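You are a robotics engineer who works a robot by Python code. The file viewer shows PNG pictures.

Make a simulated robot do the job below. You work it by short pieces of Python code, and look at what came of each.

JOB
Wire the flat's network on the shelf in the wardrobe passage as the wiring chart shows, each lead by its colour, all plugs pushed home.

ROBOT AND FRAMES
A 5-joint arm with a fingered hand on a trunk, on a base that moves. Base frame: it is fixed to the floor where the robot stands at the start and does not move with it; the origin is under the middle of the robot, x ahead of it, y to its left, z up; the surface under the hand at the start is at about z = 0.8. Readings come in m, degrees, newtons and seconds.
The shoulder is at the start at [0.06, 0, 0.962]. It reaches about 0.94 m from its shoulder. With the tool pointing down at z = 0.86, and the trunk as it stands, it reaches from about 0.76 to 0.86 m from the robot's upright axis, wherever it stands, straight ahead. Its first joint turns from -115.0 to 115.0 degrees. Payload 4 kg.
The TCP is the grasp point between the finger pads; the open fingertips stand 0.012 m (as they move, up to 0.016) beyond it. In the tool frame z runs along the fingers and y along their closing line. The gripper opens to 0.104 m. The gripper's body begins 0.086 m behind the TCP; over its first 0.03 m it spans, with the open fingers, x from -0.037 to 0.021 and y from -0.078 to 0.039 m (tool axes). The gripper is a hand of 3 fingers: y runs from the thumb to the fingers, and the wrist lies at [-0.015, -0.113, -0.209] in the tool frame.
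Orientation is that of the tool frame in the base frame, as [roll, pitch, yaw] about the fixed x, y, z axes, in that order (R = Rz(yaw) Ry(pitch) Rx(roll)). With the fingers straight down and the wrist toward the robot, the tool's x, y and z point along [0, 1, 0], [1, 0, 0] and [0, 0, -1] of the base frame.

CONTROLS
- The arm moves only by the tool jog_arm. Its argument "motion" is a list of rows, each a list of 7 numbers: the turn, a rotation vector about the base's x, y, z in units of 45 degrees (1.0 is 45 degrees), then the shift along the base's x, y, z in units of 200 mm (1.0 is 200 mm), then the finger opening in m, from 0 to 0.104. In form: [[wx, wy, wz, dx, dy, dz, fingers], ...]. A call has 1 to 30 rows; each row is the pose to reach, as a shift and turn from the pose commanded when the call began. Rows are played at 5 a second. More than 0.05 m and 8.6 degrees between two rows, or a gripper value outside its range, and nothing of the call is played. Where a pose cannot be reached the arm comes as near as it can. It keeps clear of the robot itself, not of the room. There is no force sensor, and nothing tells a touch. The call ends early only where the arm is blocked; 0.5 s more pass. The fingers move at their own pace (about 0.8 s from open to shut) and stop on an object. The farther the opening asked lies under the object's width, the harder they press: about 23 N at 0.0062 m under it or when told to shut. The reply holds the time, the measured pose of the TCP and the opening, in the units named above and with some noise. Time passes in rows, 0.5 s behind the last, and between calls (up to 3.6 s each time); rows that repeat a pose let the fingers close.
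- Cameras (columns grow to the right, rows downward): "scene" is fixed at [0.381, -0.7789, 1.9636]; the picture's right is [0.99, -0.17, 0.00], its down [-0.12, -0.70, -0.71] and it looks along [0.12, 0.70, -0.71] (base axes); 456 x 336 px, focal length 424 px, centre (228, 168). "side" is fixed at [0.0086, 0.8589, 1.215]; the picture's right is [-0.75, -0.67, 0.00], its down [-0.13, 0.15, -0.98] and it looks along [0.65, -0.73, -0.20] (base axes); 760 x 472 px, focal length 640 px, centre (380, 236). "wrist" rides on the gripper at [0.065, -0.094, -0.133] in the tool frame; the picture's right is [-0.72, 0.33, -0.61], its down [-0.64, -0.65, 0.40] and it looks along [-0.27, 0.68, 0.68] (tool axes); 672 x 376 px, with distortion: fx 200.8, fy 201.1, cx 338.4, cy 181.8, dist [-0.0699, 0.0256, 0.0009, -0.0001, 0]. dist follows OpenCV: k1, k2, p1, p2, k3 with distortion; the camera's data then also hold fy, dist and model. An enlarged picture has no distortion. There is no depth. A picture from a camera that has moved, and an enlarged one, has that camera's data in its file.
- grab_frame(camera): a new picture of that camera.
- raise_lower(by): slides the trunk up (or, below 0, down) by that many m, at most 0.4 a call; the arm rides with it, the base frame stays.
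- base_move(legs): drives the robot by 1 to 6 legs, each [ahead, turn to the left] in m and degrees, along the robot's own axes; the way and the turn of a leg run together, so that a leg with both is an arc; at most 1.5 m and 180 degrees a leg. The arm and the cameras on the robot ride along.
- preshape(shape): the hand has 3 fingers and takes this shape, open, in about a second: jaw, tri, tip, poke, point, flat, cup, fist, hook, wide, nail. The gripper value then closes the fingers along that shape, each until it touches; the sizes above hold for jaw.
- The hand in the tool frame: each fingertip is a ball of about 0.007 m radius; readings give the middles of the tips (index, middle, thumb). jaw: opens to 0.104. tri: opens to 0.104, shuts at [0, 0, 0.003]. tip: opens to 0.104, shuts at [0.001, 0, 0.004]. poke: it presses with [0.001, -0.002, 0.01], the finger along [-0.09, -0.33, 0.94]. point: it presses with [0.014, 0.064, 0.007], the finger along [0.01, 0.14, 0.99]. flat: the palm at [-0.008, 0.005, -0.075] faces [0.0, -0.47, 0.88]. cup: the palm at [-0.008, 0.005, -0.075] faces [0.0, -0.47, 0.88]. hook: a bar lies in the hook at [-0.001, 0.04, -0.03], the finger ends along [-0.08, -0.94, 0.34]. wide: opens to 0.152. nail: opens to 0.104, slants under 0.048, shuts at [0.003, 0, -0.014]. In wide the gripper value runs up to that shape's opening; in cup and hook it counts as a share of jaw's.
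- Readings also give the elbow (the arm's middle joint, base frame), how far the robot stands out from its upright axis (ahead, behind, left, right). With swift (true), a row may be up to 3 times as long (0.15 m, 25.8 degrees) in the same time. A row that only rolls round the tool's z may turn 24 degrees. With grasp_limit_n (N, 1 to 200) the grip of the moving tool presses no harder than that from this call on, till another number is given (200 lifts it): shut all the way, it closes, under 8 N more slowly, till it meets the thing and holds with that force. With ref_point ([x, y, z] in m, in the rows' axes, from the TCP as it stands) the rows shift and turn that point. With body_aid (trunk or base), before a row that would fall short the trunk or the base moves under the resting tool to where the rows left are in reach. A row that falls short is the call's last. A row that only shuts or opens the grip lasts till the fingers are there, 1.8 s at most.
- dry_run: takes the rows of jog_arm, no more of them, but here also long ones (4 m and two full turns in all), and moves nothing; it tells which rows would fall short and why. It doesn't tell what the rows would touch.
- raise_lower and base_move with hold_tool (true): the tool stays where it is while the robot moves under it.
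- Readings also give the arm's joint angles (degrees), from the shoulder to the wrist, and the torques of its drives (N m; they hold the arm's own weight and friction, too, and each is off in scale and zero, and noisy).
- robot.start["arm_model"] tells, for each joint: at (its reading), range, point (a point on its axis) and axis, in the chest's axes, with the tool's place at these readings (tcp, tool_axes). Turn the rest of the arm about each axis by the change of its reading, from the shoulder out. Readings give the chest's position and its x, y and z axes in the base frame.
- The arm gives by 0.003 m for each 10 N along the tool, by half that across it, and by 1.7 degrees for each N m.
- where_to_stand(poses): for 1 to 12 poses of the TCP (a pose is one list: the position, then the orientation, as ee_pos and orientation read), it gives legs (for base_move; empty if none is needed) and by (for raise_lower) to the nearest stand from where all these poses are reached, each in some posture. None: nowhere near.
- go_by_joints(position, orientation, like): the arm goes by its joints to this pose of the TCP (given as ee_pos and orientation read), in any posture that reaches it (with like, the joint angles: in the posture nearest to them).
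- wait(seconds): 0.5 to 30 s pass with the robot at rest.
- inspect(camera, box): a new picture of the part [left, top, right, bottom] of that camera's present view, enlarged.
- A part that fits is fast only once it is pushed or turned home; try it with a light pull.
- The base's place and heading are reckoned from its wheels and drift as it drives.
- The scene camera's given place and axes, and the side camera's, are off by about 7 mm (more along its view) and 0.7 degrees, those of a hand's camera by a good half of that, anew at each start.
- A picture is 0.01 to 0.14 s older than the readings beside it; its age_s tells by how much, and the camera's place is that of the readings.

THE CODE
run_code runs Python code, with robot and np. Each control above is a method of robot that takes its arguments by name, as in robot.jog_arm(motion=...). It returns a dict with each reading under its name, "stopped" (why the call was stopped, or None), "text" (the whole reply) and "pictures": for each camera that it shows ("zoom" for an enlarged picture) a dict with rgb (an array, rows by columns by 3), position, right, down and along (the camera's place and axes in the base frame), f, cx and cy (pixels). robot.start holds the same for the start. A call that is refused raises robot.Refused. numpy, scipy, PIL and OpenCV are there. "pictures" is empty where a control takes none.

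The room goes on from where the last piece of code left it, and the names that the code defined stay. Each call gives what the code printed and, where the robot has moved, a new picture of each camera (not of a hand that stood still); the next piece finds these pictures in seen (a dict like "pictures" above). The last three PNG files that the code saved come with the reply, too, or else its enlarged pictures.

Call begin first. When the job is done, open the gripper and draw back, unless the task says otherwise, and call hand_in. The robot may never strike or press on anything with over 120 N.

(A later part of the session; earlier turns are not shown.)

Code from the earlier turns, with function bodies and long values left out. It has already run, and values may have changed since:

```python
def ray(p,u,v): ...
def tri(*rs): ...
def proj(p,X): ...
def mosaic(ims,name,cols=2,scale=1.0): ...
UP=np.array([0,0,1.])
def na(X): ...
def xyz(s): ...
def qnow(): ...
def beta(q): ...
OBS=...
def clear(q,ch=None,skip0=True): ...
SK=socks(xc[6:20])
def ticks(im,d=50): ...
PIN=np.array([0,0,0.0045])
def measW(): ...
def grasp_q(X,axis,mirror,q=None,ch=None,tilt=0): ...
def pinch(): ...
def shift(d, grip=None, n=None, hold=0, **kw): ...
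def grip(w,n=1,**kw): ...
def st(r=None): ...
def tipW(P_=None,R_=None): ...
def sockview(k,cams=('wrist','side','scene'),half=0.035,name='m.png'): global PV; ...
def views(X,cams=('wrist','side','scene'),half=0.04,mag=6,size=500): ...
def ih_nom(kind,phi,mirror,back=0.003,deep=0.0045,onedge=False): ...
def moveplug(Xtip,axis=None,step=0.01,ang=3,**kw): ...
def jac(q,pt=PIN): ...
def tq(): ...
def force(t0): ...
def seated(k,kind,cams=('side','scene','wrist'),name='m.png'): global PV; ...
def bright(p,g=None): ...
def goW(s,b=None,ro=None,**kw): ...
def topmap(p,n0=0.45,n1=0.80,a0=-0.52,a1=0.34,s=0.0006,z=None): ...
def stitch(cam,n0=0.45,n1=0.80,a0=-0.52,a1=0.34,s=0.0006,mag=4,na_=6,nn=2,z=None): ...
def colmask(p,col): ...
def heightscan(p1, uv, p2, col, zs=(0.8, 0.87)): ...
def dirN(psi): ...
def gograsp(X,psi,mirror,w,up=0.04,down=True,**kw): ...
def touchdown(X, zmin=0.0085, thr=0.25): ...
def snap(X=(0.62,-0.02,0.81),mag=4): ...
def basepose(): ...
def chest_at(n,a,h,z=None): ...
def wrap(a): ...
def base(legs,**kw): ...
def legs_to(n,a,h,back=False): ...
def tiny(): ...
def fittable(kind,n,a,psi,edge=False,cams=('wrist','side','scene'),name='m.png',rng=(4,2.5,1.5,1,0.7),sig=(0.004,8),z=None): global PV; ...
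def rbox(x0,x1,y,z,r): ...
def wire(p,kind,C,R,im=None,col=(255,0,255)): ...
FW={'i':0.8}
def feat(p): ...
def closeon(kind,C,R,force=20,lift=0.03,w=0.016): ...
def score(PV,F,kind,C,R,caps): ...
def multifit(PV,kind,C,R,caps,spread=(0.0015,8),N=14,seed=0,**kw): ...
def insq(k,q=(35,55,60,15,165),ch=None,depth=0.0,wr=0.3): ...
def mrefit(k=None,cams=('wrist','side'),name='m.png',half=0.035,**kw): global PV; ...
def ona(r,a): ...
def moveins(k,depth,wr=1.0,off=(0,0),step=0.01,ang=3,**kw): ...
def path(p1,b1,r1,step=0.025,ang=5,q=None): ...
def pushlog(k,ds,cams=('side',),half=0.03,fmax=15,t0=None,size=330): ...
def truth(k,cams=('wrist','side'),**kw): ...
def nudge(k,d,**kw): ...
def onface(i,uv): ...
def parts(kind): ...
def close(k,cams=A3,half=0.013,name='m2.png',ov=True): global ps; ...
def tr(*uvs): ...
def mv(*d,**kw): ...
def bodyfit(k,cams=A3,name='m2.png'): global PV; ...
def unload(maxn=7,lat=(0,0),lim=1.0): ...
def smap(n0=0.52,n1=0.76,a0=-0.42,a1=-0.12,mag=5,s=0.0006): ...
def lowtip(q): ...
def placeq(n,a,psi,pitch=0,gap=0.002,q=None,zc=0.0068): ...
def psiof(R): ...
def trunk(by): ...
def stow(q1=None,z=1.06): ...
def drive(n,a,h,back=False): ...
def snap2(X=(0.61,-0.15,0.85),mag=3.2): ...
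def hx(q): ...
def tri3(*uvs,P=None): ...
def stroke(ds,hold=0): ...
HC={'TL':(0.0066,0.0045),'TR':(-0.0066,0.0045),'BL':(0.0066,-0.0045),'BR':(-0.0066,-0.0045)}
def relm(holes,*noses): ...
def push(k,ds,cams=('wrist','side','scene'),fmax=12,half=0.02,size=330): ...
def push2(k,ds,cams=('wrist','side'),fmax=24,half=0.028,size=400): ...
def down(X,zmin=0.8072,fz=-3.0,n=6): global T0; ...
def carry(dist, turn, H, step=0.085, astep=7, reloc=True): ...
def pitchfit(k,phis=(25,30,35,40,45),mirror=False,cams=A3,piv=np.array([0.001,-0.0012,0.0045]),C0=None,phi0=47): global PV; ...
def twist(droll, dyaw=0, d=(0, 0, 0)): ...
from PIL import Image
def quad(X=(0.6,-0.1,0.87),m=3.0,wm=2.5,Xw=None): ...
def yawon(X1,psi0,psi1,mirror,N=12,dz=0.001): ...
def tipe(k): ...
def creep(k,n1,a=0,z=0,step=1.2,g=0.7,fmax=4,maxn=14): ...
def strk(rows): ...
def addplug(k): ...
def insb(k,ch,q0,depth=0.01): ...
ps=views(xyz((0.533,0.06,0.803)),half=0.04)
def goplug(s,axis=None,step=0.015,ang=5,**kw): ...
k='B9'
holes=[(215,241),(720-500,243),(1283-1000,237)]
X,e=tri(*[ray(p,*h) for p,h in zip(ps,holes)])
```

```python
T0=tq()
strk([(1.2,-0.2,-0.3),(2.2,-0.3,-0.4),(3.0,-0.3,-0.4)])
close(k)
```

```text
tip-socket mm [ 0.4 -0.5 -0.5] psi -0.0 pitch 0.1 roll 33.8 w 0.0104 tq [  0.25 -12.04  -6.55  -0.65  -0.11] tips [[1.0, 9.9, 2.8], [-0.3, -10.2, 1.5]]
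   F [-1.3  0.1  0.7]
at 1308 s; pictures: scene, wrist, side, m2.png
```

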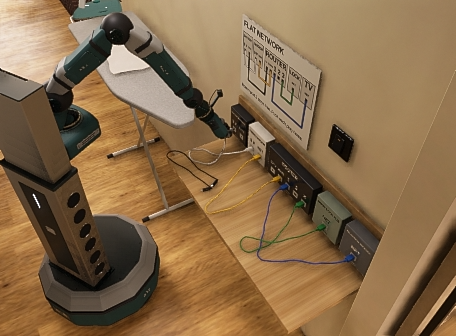

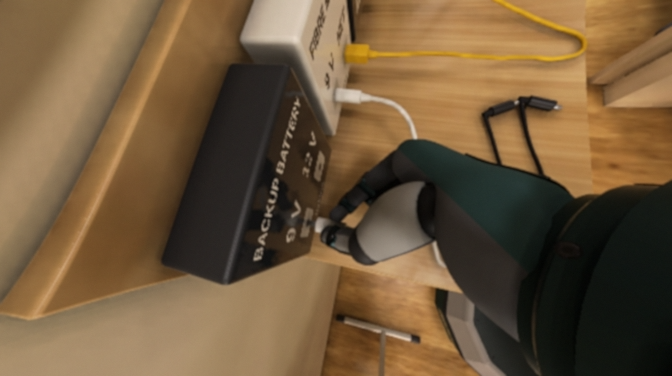

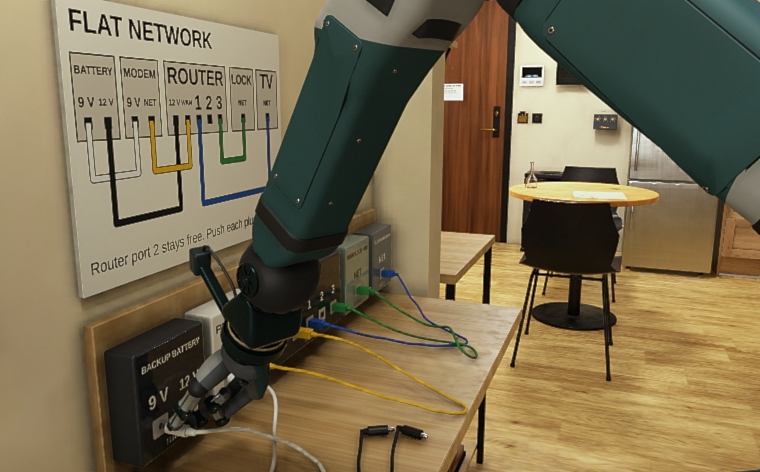

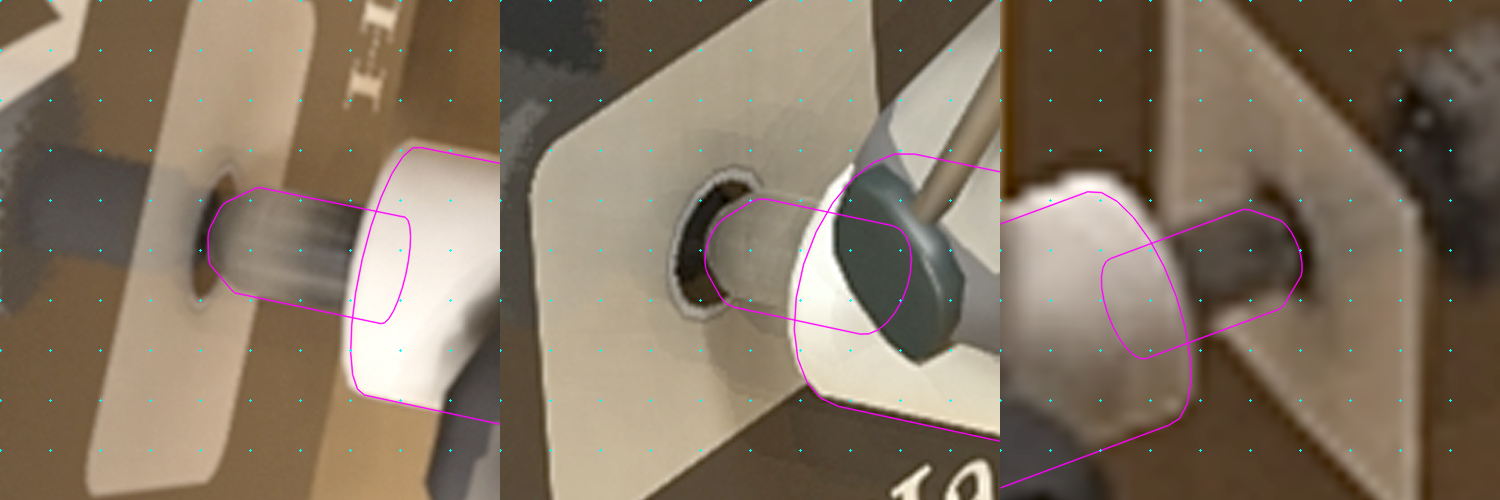

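```python
strk([(1.0,0.2,0.4),(2.0,0.4,0.5),(3.0,0.3,0.4),(4.0,0.3,0.4)])
close(k)
```

```text
no socket seen
tip-socket mm [ 4.8  0.3 -0.1] psi -0.1 pitch 0.0 roll 33.9 w 0.0096 tq [ -1.43 -12.42  -7.89  -1.14   0.04] tips [[0.8, 9.8, 2.7], [0.0, -8.5, 2.4]]
   F [ 3.2  1.  -0.4]
at 1309 s; pictures: scene, wrist, side, m2.png
```

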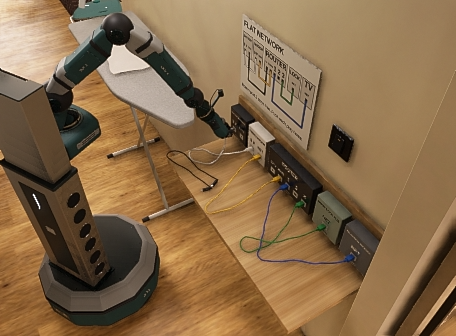

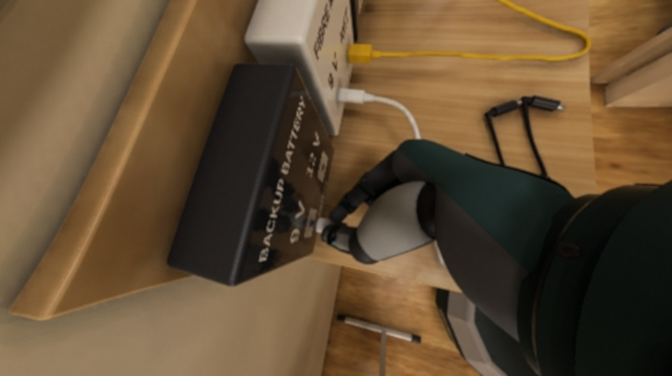

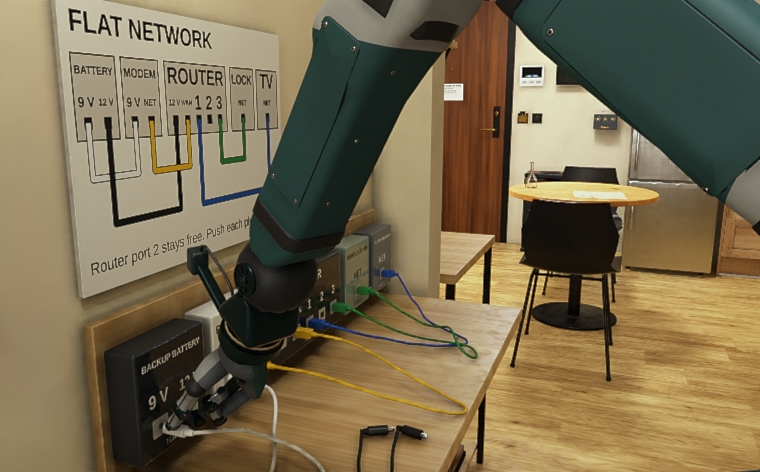

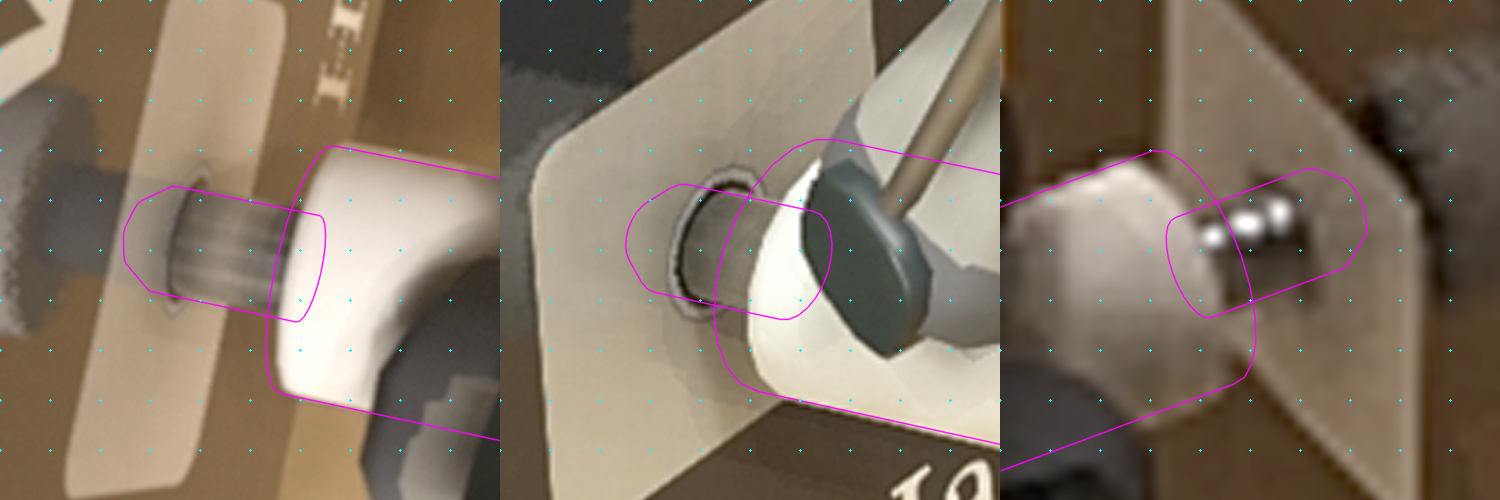

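```python
grip(0,grasp_limit_n=30)
push(k,[(2,0,0),(2,0,0),(2,0,0)],fmax=14)
print(st())
```

```text
[ 7.7  0.8 -0.3] F [-1.2  1.3  1.7] w 0.0001
[11.   0.5 -0.8] F [-1.5  0.7  1.5] w 0.0001
[11.9  0.7 -0.4] F [-1.8 -0.1  1.4] w 0.0001
pinch [0.7616 0.274  0.8678] w 0.0001 tips [[1.8, 3.3, 3.4], [-2.7, -3.1, 1.9]] tq [  0.46 -12.49  -6.23  -0.76  -0.1 ] 
None
at 1312 s; pictures: scene, wrist, side, m.png
```

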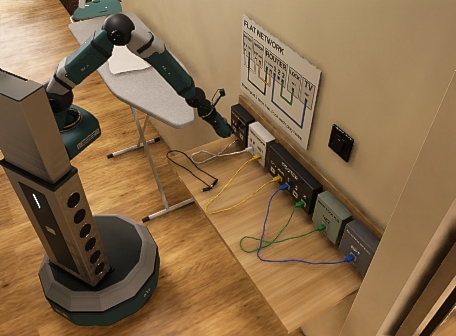

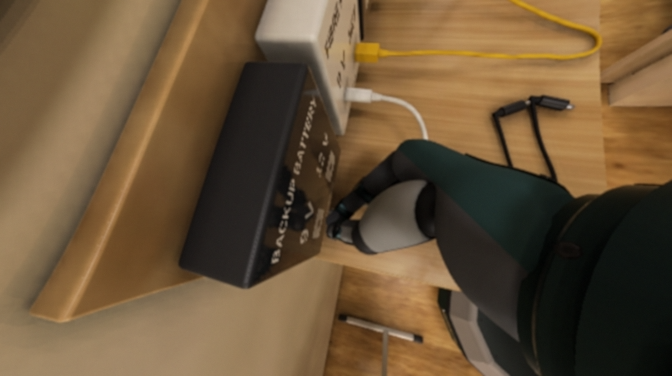

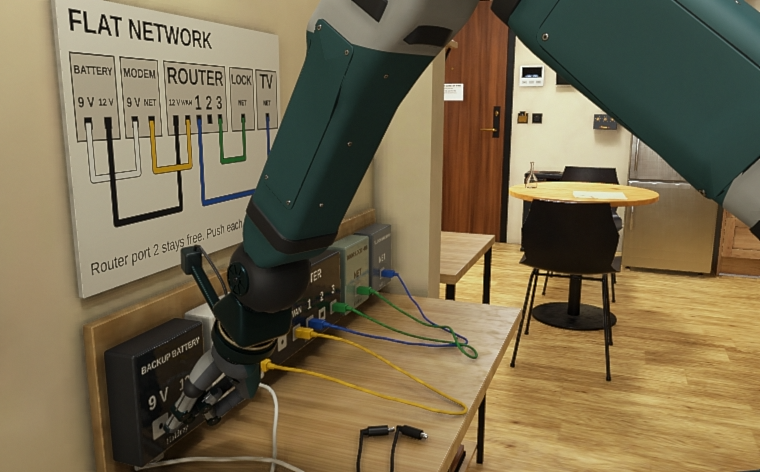

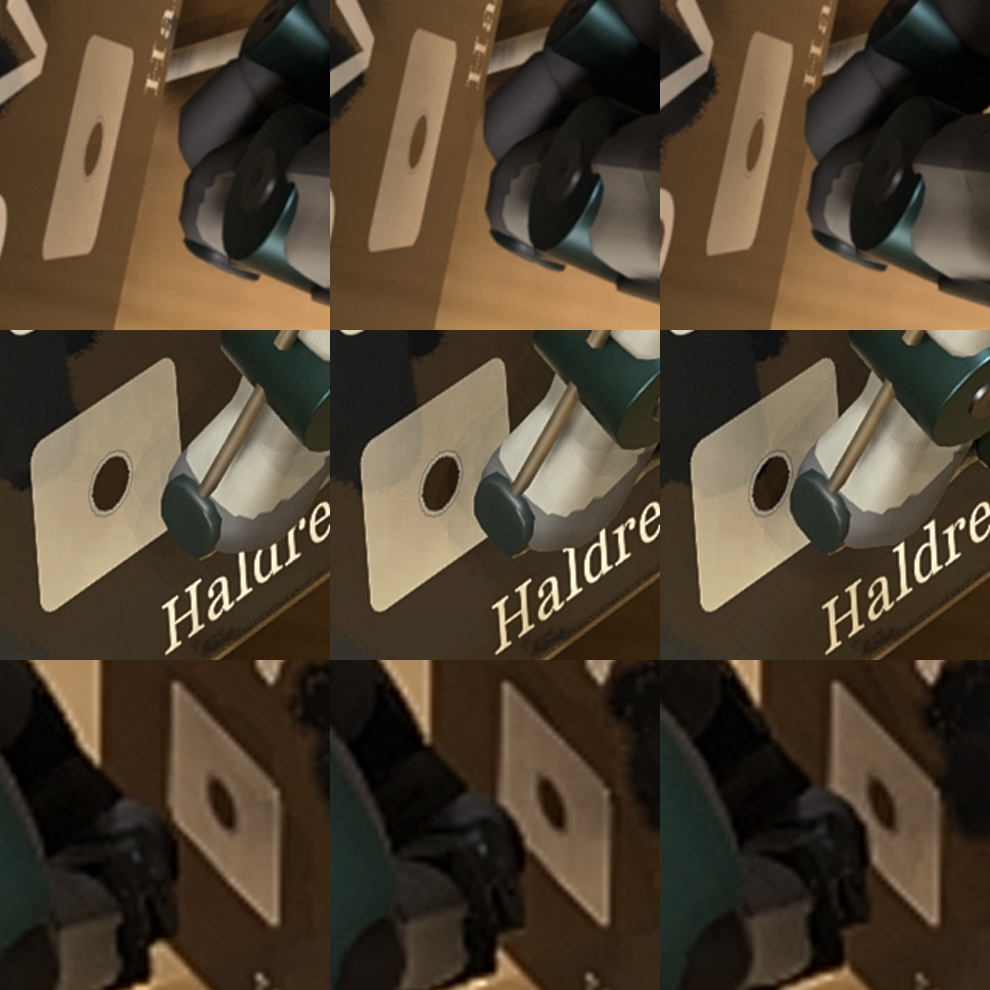

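```python
mv(-30,0,20,n=3); mv(-30,0,40,n=3)
grip(0.025,1)
print(st())
```

```text
pinch [0.7011 0.2736 0.9276] w 0.0256 tips [[-0.1, 20.1, 4.4], [-0.1, -20.0, 2.8]] tq [ -0.33 -10.57  -6.52  -0.69  -0.11] 
None
at 1315 s; pictures: scene, wrist, side
```

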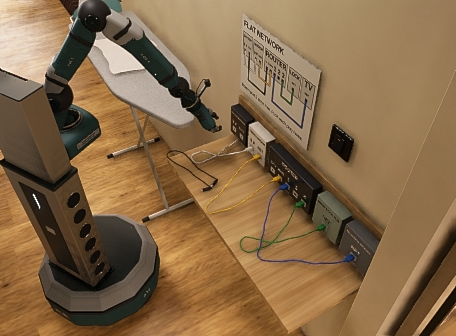

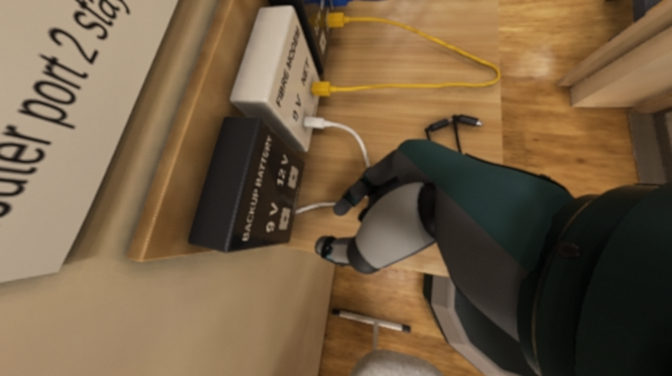

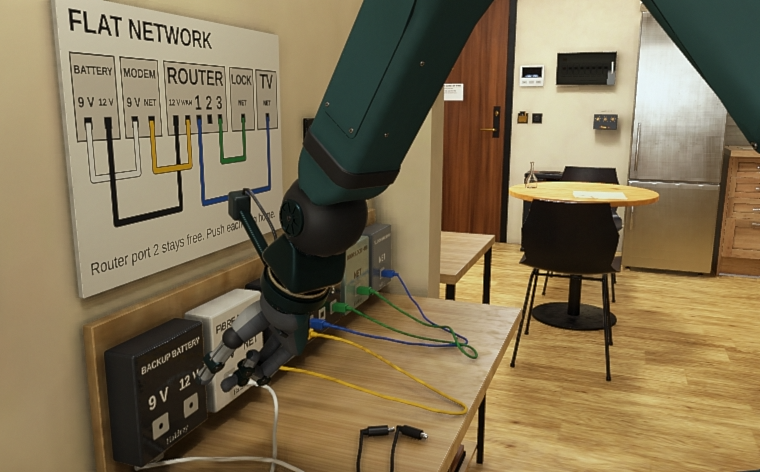

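```python
ps=views(xyz((0.76,0.27,0.805)),('wrist','side','scene'),0.06)
mosaic([ticks(np.clip((np.asarray(p['rgb'])/255.)**0.7*255,0,255).astype(np.uint8)) for p in ps],'m.png',3)
print(OBS)
```

```text
{'shelf': ([0.487, -0.505, 0.772], [0.85, 0.32, 0.799]), 'dev': ([0.7756, -0.5, 0.81], [0.85, 0.31, 0.95]), 'board': ([0.812, -0.51, 0.79], [0.85, 0.325, 0.975]), 'wall': ([0.828, -0.6, 0], [1.0, 3, 3]), 'pillar': ([0.695, -0.64, 0], [1, -0.525, 3]), 'iron': ([0.44, 0.4, 0.0], [0.85, 1.9, 0.92]), 'jamb': ([-1, -0.7, 0], [-0.26, -0.52, 3]), 'wardrobe': ([-1, -0.6, 0], [-0.5, 3, 3]), 'rack': ([0.68, -1.3, 0], [1.1, -0.66, 2]), 'switch': ([0.805, -0.28, 1.1], [0.85, -0.165, 1.2]), 'pM9': ([0.74, np.float64(0.13204476458382144), 0.857], [0.776, np.float64(0.14804476458382146), 0.871]), 'pMN': ([0.74, np.float64(0.0778844858470881), 0.857], [0.776, np.float64(0.09388448584708811), 0.871]), 'pRW': ([0.74, np.float64(-0.054359628593265194), 0.857], [0.776, np.float64(-0.038359628593265194), 0.871]), 'pR1': ([0.74, np.float64(-0.10043167761905553), 0.857], [0.776, np.float64(-0.08443167761905551), 0.871])}
at 1315 s; pictures: m.png
```

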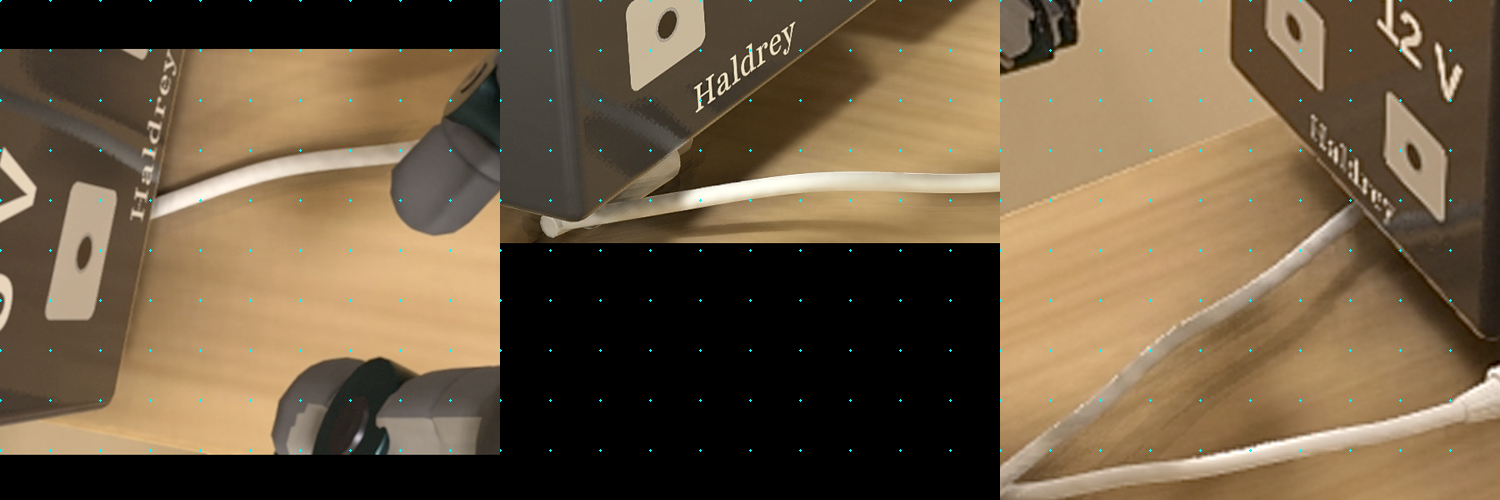

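```python
print(qnow(), beta(qnow()), na(measW()[0]))
```

```text
[ 55.3  27.8 117.5   3.2  95.9] 58.494255387066204 [0.698  0.2721 0.9305]
at 1315 s; pictures: none, as the robot has not moved
```

```python
goW((0.60,0.30,0.97),55,20)
print(qnow())
im=stitch('wrist',n0=0.44,n1=0.84,a0=-0.02,a1=0.40,s=0.0005,na_=3); Image.fromarray(np.asarray(im)).save('top.png')
ps=views(xyz((0.79,0.27,0.805)),('wrist','side','scene'),0.06)
mosaic([ticks(np.clip((np.asarray(p['rgb'])/255.)**0.7*255,0,255).astype(np.uint8)) for p in ps],'m.png',3)
```

```text
[ 56.4  10.9 131.1   2.8  19.9]
at 1319 s; pictures: scene, wrist, side, top.png, m.png
```

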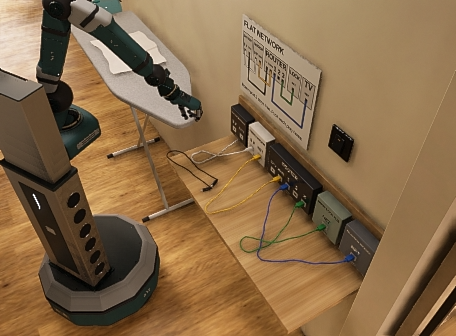

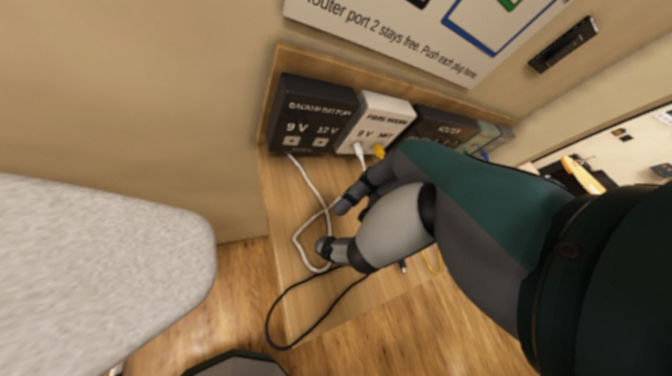

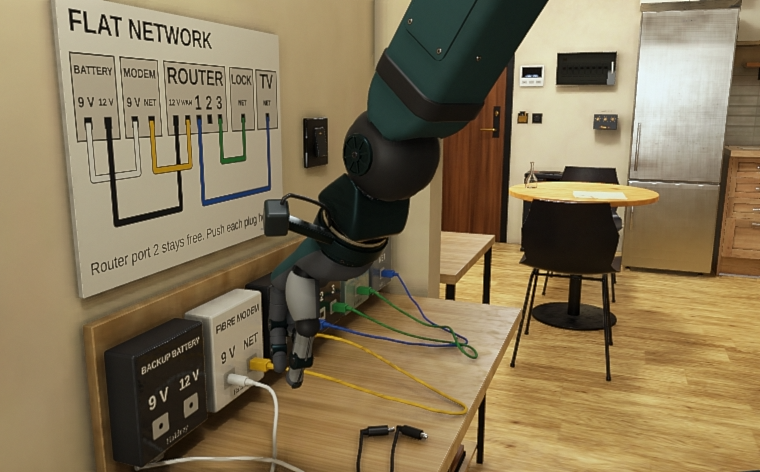

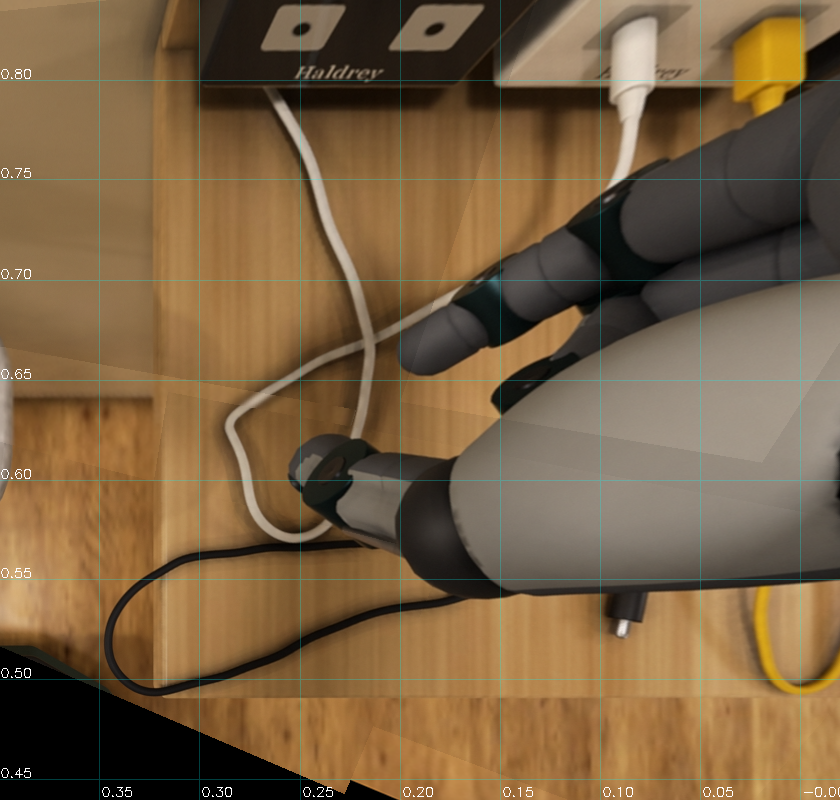

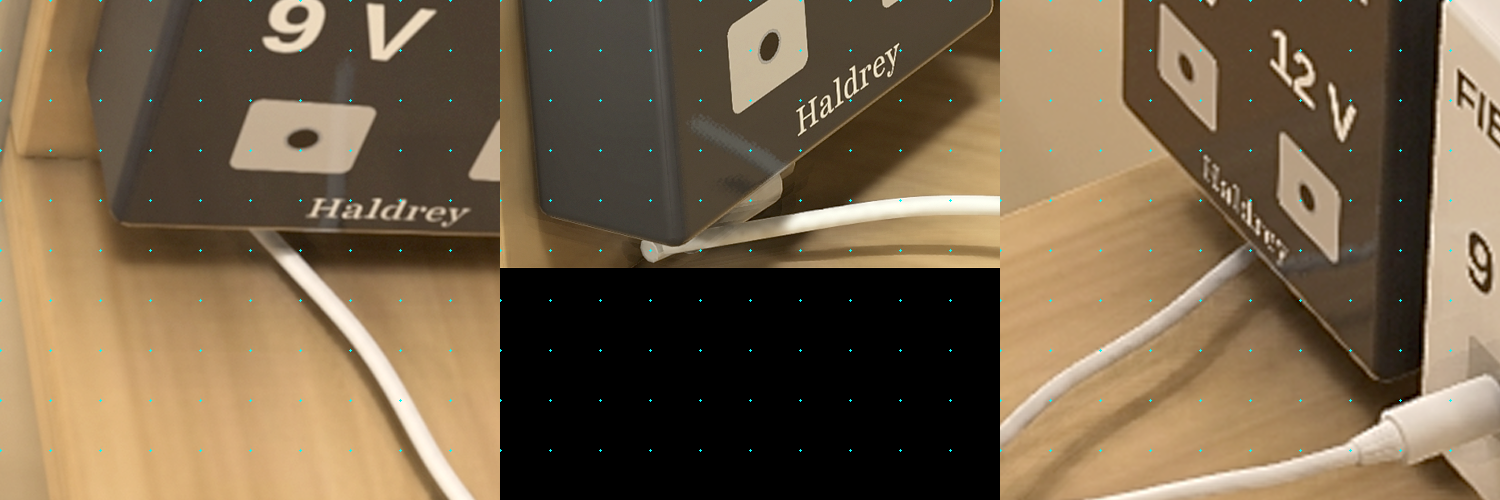

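```python
ps=views(xyz((0.70,0.24,0.815)),('wrist','side','scene'),0.075,mag=4)
mosaic([ticks(np.asarray(p['rgb']).copy()) for p in ps],'m.png',3)
```

```text
at 1319 s; pictures: m.png
```

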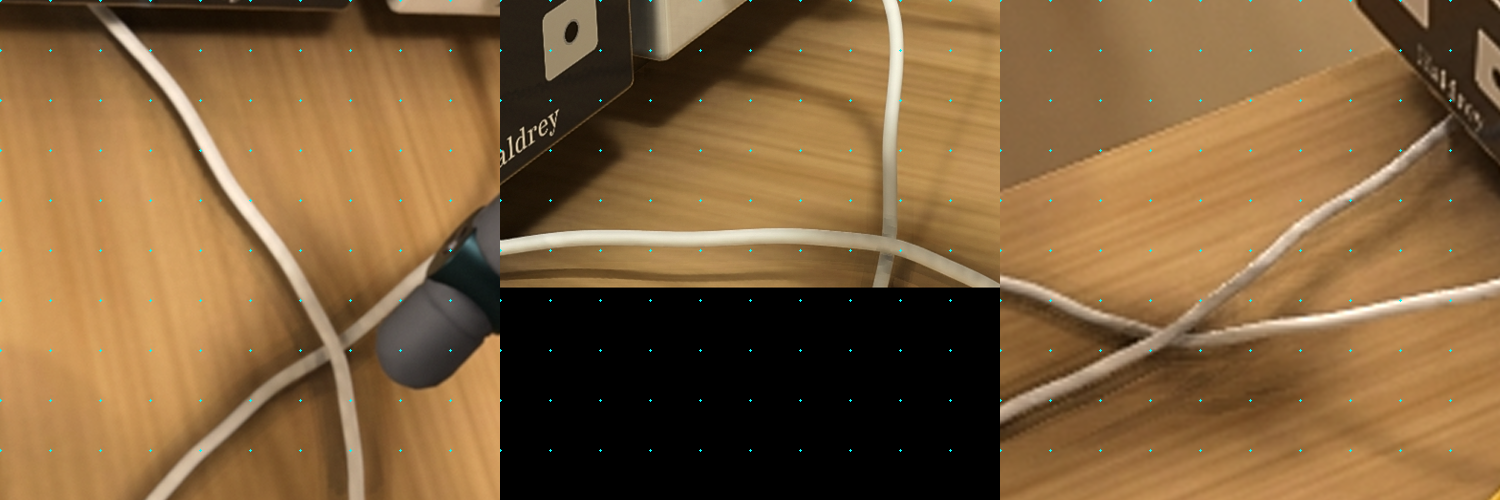

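```python
for uv in [(112,22),(160,75),(200,135),(240,205),(285,262),(315,315),(345,385),(354,470)]:
    print(uv,heightscan(ps[0],uv,ps[2],'white',(0.795,0.85)),'|',heightscan(ps[0],uv,ps[1],'white',(0.795,0.85)))
```

```text
(112, 22) [(array([0.7844, 0.2648, 0.812 ]), 1)] | []
(160, 75) [(array([0.7632, 0.254 , 0.8137]), 6)] | [(array([0.7646, 0.253 , 0.8115]), 17)]
(200, 135) [(array([0.7404, 0.2463, 0.8147]), 6)] | [(array([0.7408, 0.246 , 0.814 ]), 15)]
(240, 205) [(array([0.7151, 0.2395, 0.8152]), 6)] | [(array([0.7151, 0.2395, 0.8152]), 16)]
(285, 262) [(array([0.7019, 0.2214, 0.7987]), 6), (array([0.6945, 0.2304, 0.8162]), 4)] | [(array([0.6949, 0.2299, 0.8152]), 16)]
(315, 315) [(array([0.6802, 0.2201, 0.8062]), 2)] | [(array([0.6768, 0.2251, 0.8155]), 13)]
(345, 385) [(array([0.6548, 0.2206, 0.8132]), 8), (array([0.6532, 0.2236, 0.8187]), 2)] | [(array([0.6549, 0.2204, 0.813 ]), 15)]
(354, 470) [(array([0.6308, 0.2227, 0.8082]), 6), (array([0.6251, 0.237 , 0.8355]), 9)] | [(array([0.6303, 0.224 , 0.8107]), 14)]
at 1319 s; pictures: none, as the robot has not moved
```

```python
print(PIN,FW)
Xs=xyz((0.748,0.2485,0.8135))
for psi in (24,27,30,34):
    q,phi,e=grasp_q(Xs,dirN(psi),False); print(psi,q.round(1),round(phi,1),round(e,2),clear(q))
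```

```text
[0.     0.     0.0045] {'i': 0.8}
24 [ 55.9  51.  110.6 -33.7  54. ] 39.7 0.0 (np.float64(0.0269), 'h1', 'dev')
27 [ 55.8  50.1 109.2 -28.5  49.4] 35.1 0.0 (np.float64(0.0227), 'h1', 'dev')
30 [ 55.7  49.4 107.8 -24.1  45.1] 31.2 0.0 (np.float64(0.0188), 'h1', 'dev')
34 [ 55.6  48.9 106.1 -19.4  39.6] 26.5 0.0 (np.float64(0.0139), 'h1', 'dev')
at 1319 s; pictures: none, as the robot has not moved
```

```python
gograsp(Xs,22,False,0.02,up=0.05)
print(st(),qnow())
ps=views(Xs,('wrist','side','scene'),0.04)
mosaic([ticks(np.asarray(p['rgb']).copy()) for p in ps],'m.png',3)
```

```text
q [ 55.9  52.  111.5 -37.8  57.3] phi 43.1 err 0.00 (np.float64(0.0254), 'h3', 'shelf')
pinch [0.7492 0.2486 0.8258] w 0.0204 tips [[0.1, 16.4, 3.7], [-0.2, -18.1, 3.3]] tq [ -0.71 -12.53  -4.95  -1.01  -0.02] 
None [ 55.8  50.1 112.2 -36.4  57.4]
at 1323 s; pictures: scene, wrist, side, m.png
```

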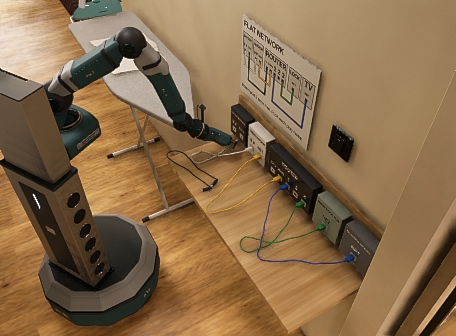

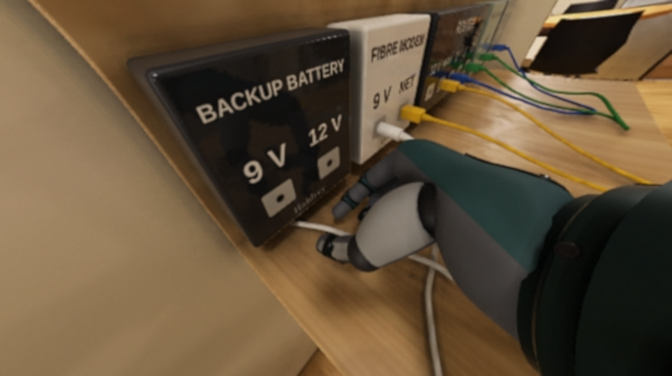

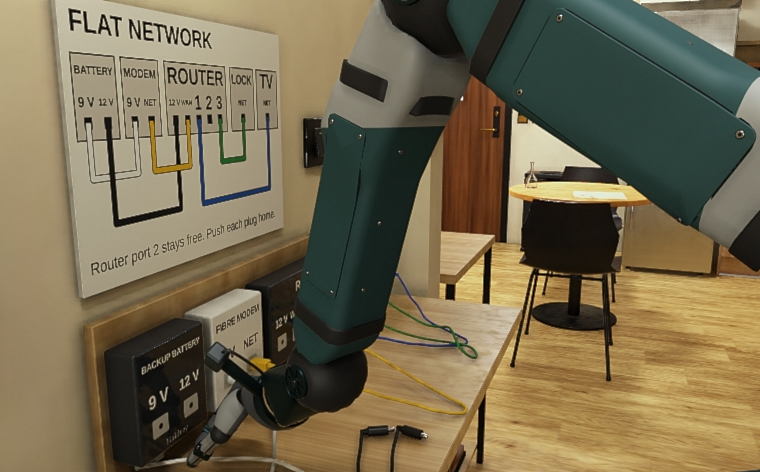

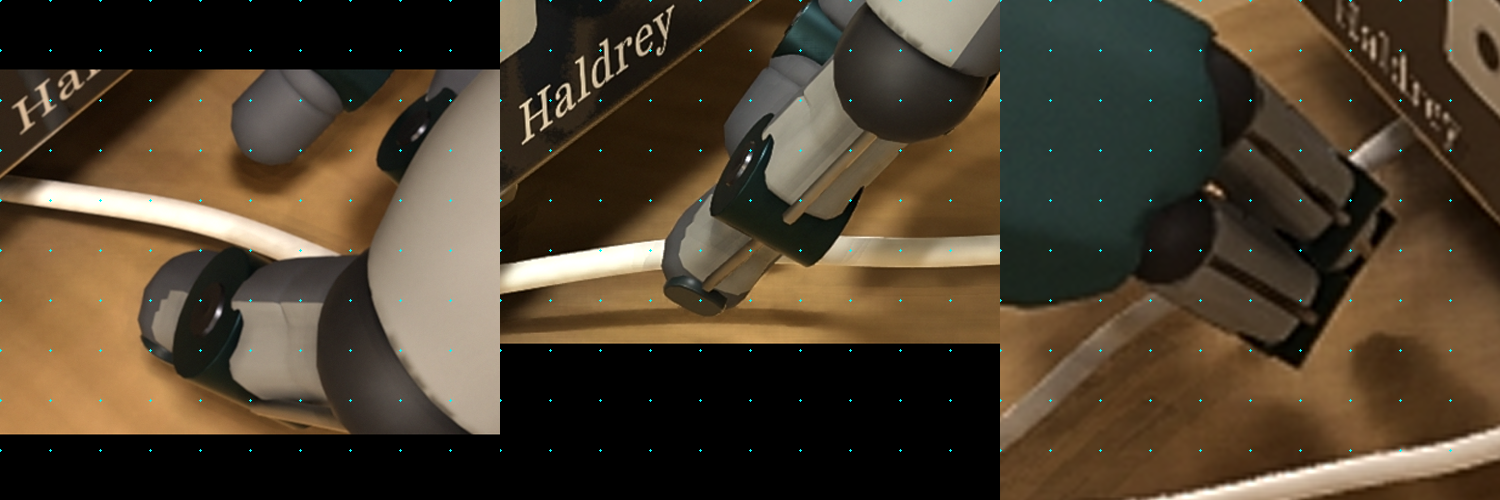

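```python
e=xyz((0.748,0.2485,0.8125))-pinch(); shift(e,n=4); print(st())
grip(0.010,2); grip(0,grasp_limit_n=8); print(st())
ps=views(Xs,('wrist','side','scene'),0.04)
mosaic([ticks(np.asarray(p['rgb']).copy()) for p in ps],'m.png',3)
```

```text
pinch [0.7469 0.2486 0.8119] w 0.0204 tips [[0.1, 16.4, 3.7], [-0.2, -18.1, 3.3]] tq [ -0.2  -12.57  -4.41  -1.08  -0.04] 
None
pinch [0.7468 0.2485 0.8121] w 0.006 tips [[1.2, 8.1, 3.9], [-0.2, -7.8, 1.6]] tq [ -0.21 -12.97  -4.55  -1.01   0.  ] 
None
at 1327 s; pictures: scene, wrist, side, m.png
```

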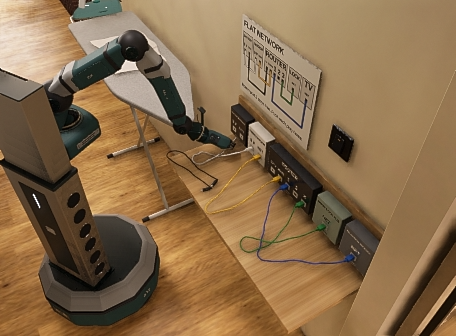

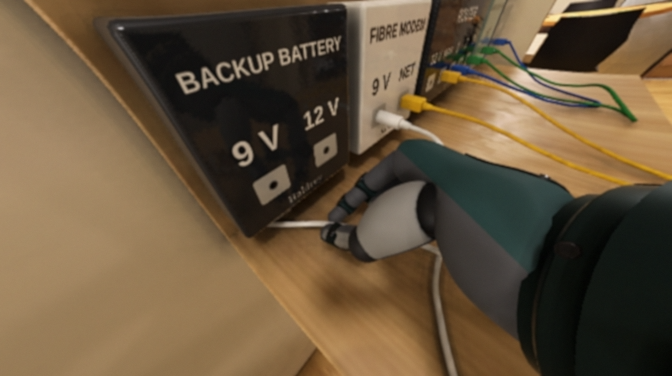

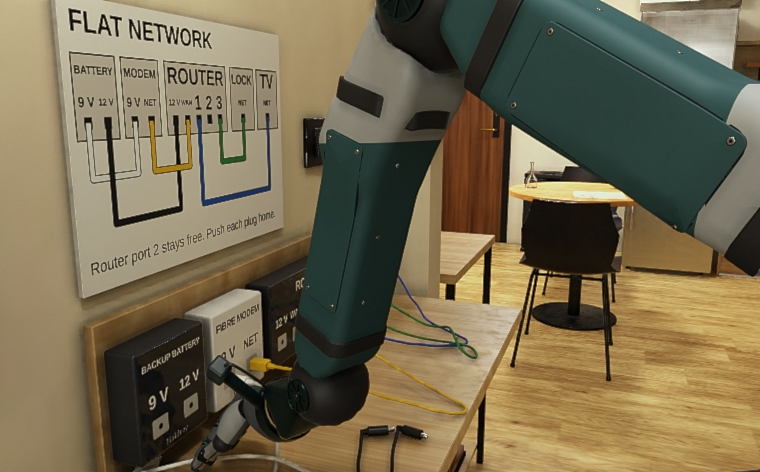

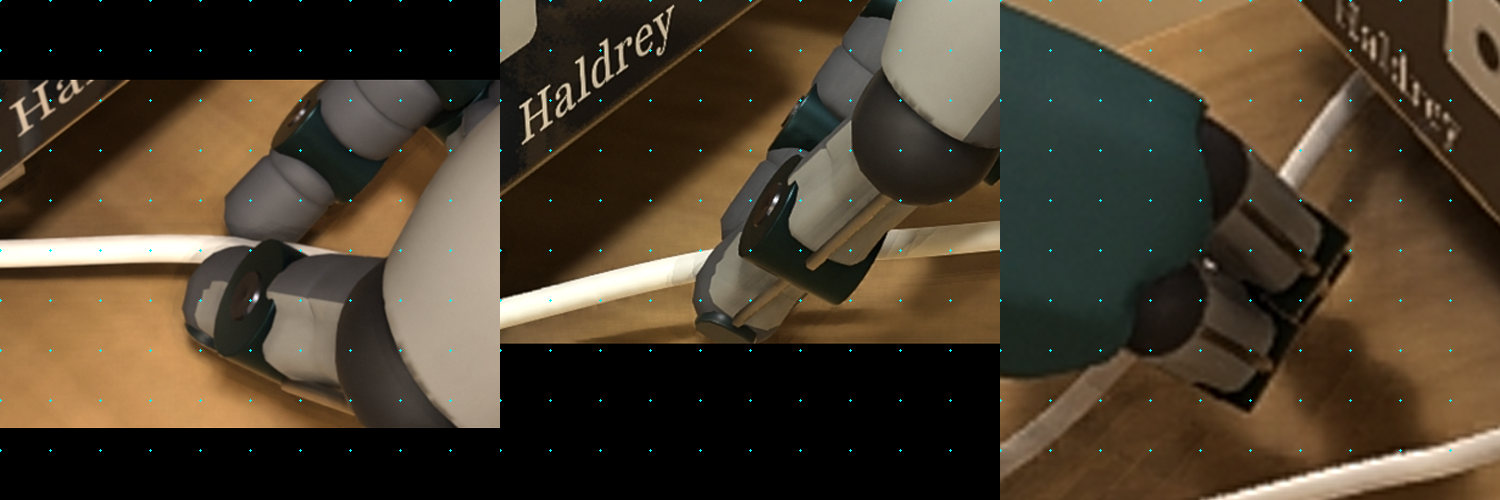

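```python
T0=tq()
yawon(xyz((0.70,0.243,0.82)),22,22,False,N=8,dz=0.008)
print(force(T0))
ps=views(xyz((0.74,0.27,0.81)),('wrist','side','scene'),0.06)
mosaic([ticks(np.asarray(p['rgb']).copy()) for p in ps],'m.png',3)
```

```text
end q [ 58.3  47.1 119.2 -37.9  53.4] phi 38.9 (np.float64(0.0343), 'h3', 'shelf')
pinch [0.6996 0.2434 0.82  ] w 0.0071 tips [[1.9, 7.8, 3.3], [0.5, -8.2, 1.7]] tq [  0.17 -12.09  -3.96  -1.1   -0.1 ] 
[-0.8718 -0.5327 -0.0407]
at 1329 s; pictures: scene, wrist, side, m.png
```

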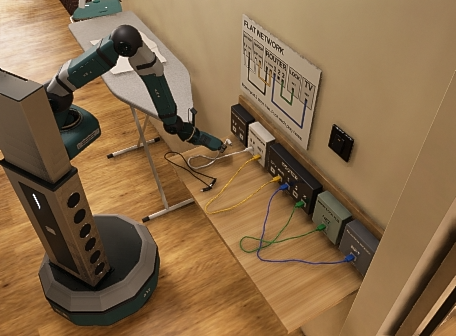

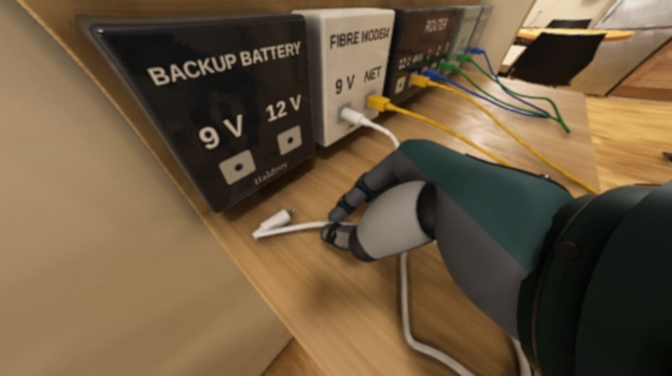

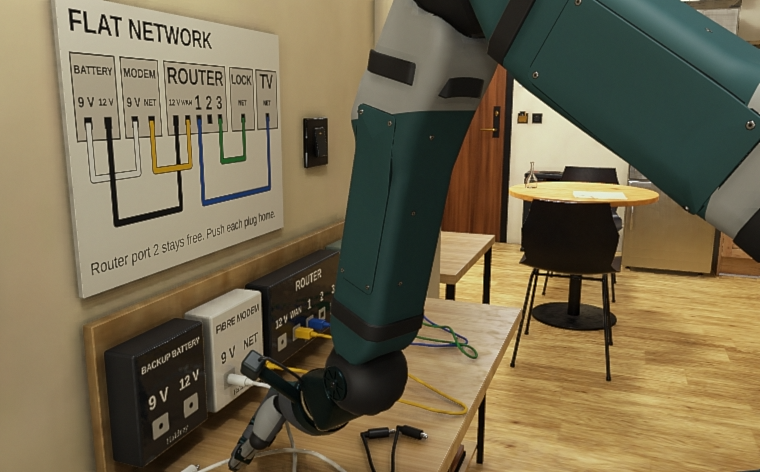

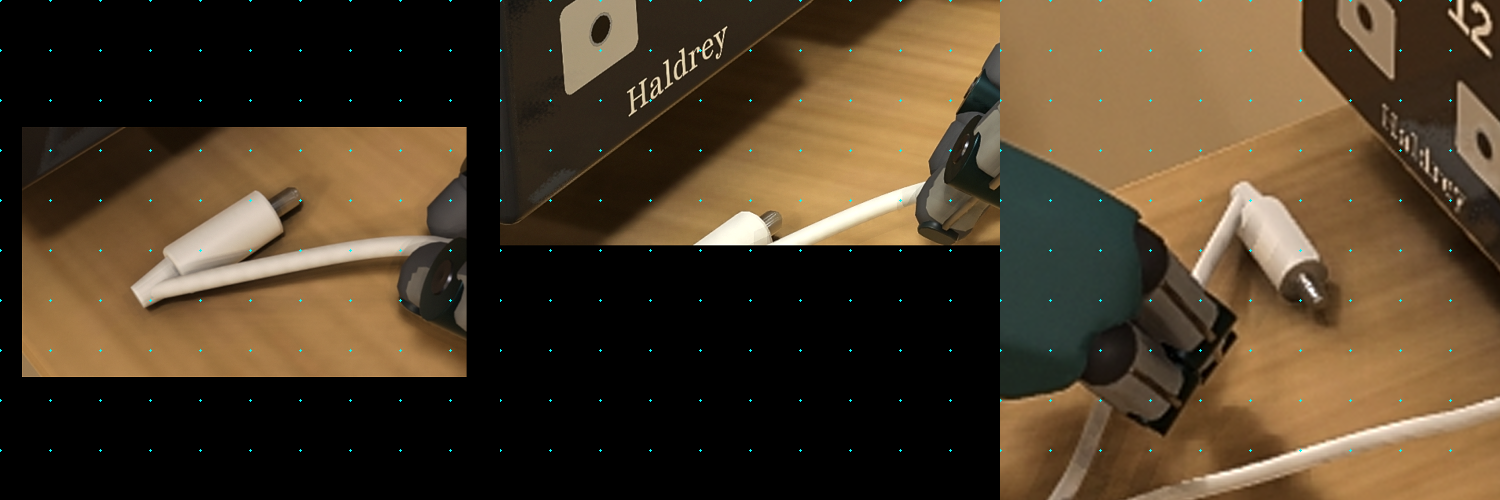

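```python
yawon(xyz((0.70,0.235,0.82)),22,22,False,N=8,dz=0.001)
shift(UP*0.05,n=8); print(st(),force(T0))
ps=views(xyz((0.73,0.265,0.84)),('wrist','side','scene'),0.06)
mosaic([ticks(np.asarray(p['rgb']).copy()) for p in ps],'m.png',3)
```

```text
end q [ 59.1  47.  118.1 -36.   52.3] phi 37.8 (np.float64(0.0355), 'h3', 'shelf')
pinch [0.7003 0.2343 0.8219] w 0.0071 tips [[1.9, 7.8, 3.3], [0.5, -8.2, 1.7]] tq [  0.33 -12.37  -4.14  -0.88   0.01] 
pinch [0.702  0.2356 0.8717] w 0.007 tips [[1.9, 7.8, 3.3], [0.5, -8.2, 1.7]] tq [ -0.05 -11.55  -5.37  -0.91  -0.04] 
None [ 4.2137 -2.3008 -4.7761]
at 1334 s; pictures: scene, wrist, side, m.png
```

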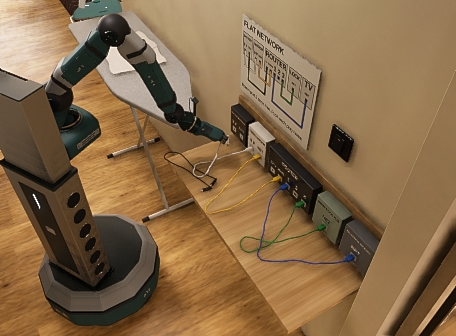

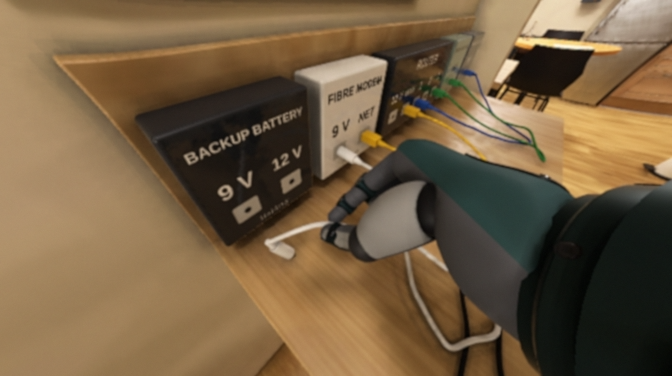

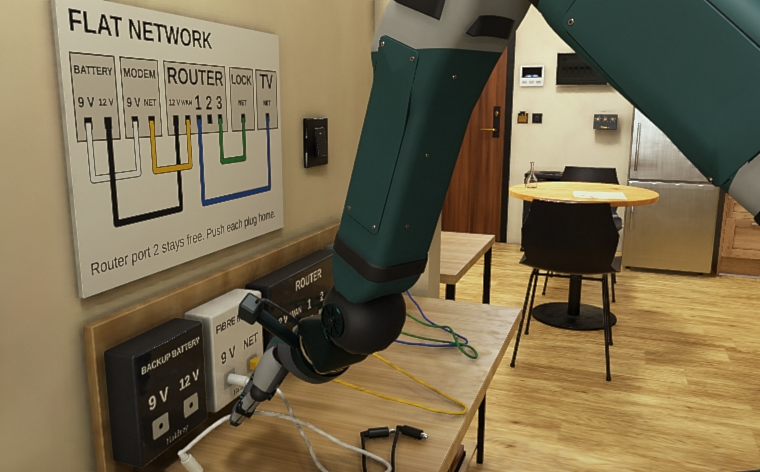

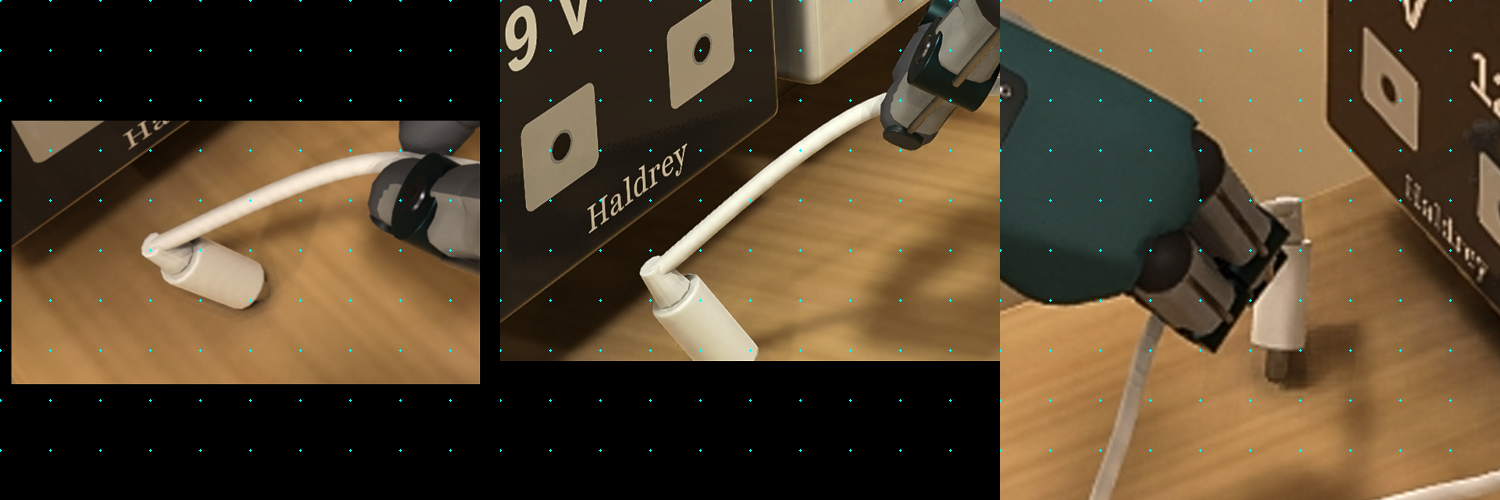

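```python
shift(UP*0.018,n=4); print(st())
ps=views(xyz((0.73,0.265,0.84)),('wrist','side','scene'),0.06)
mosaic([ticks(np.asarray(p['rgb']).copy()) for p in ps],'m.png',3)
```

```text
pinch [0.7008 0.2359 0.8894] w 0.007 tips [[1.9, 7.8, 3.3], [0.5, -8.2, 1.7]] tq [ -0.1  -11.44  -5.    -1.07  -0.01] 
None
at 1335 s; pictures: scene, wrist, side, m.png
```

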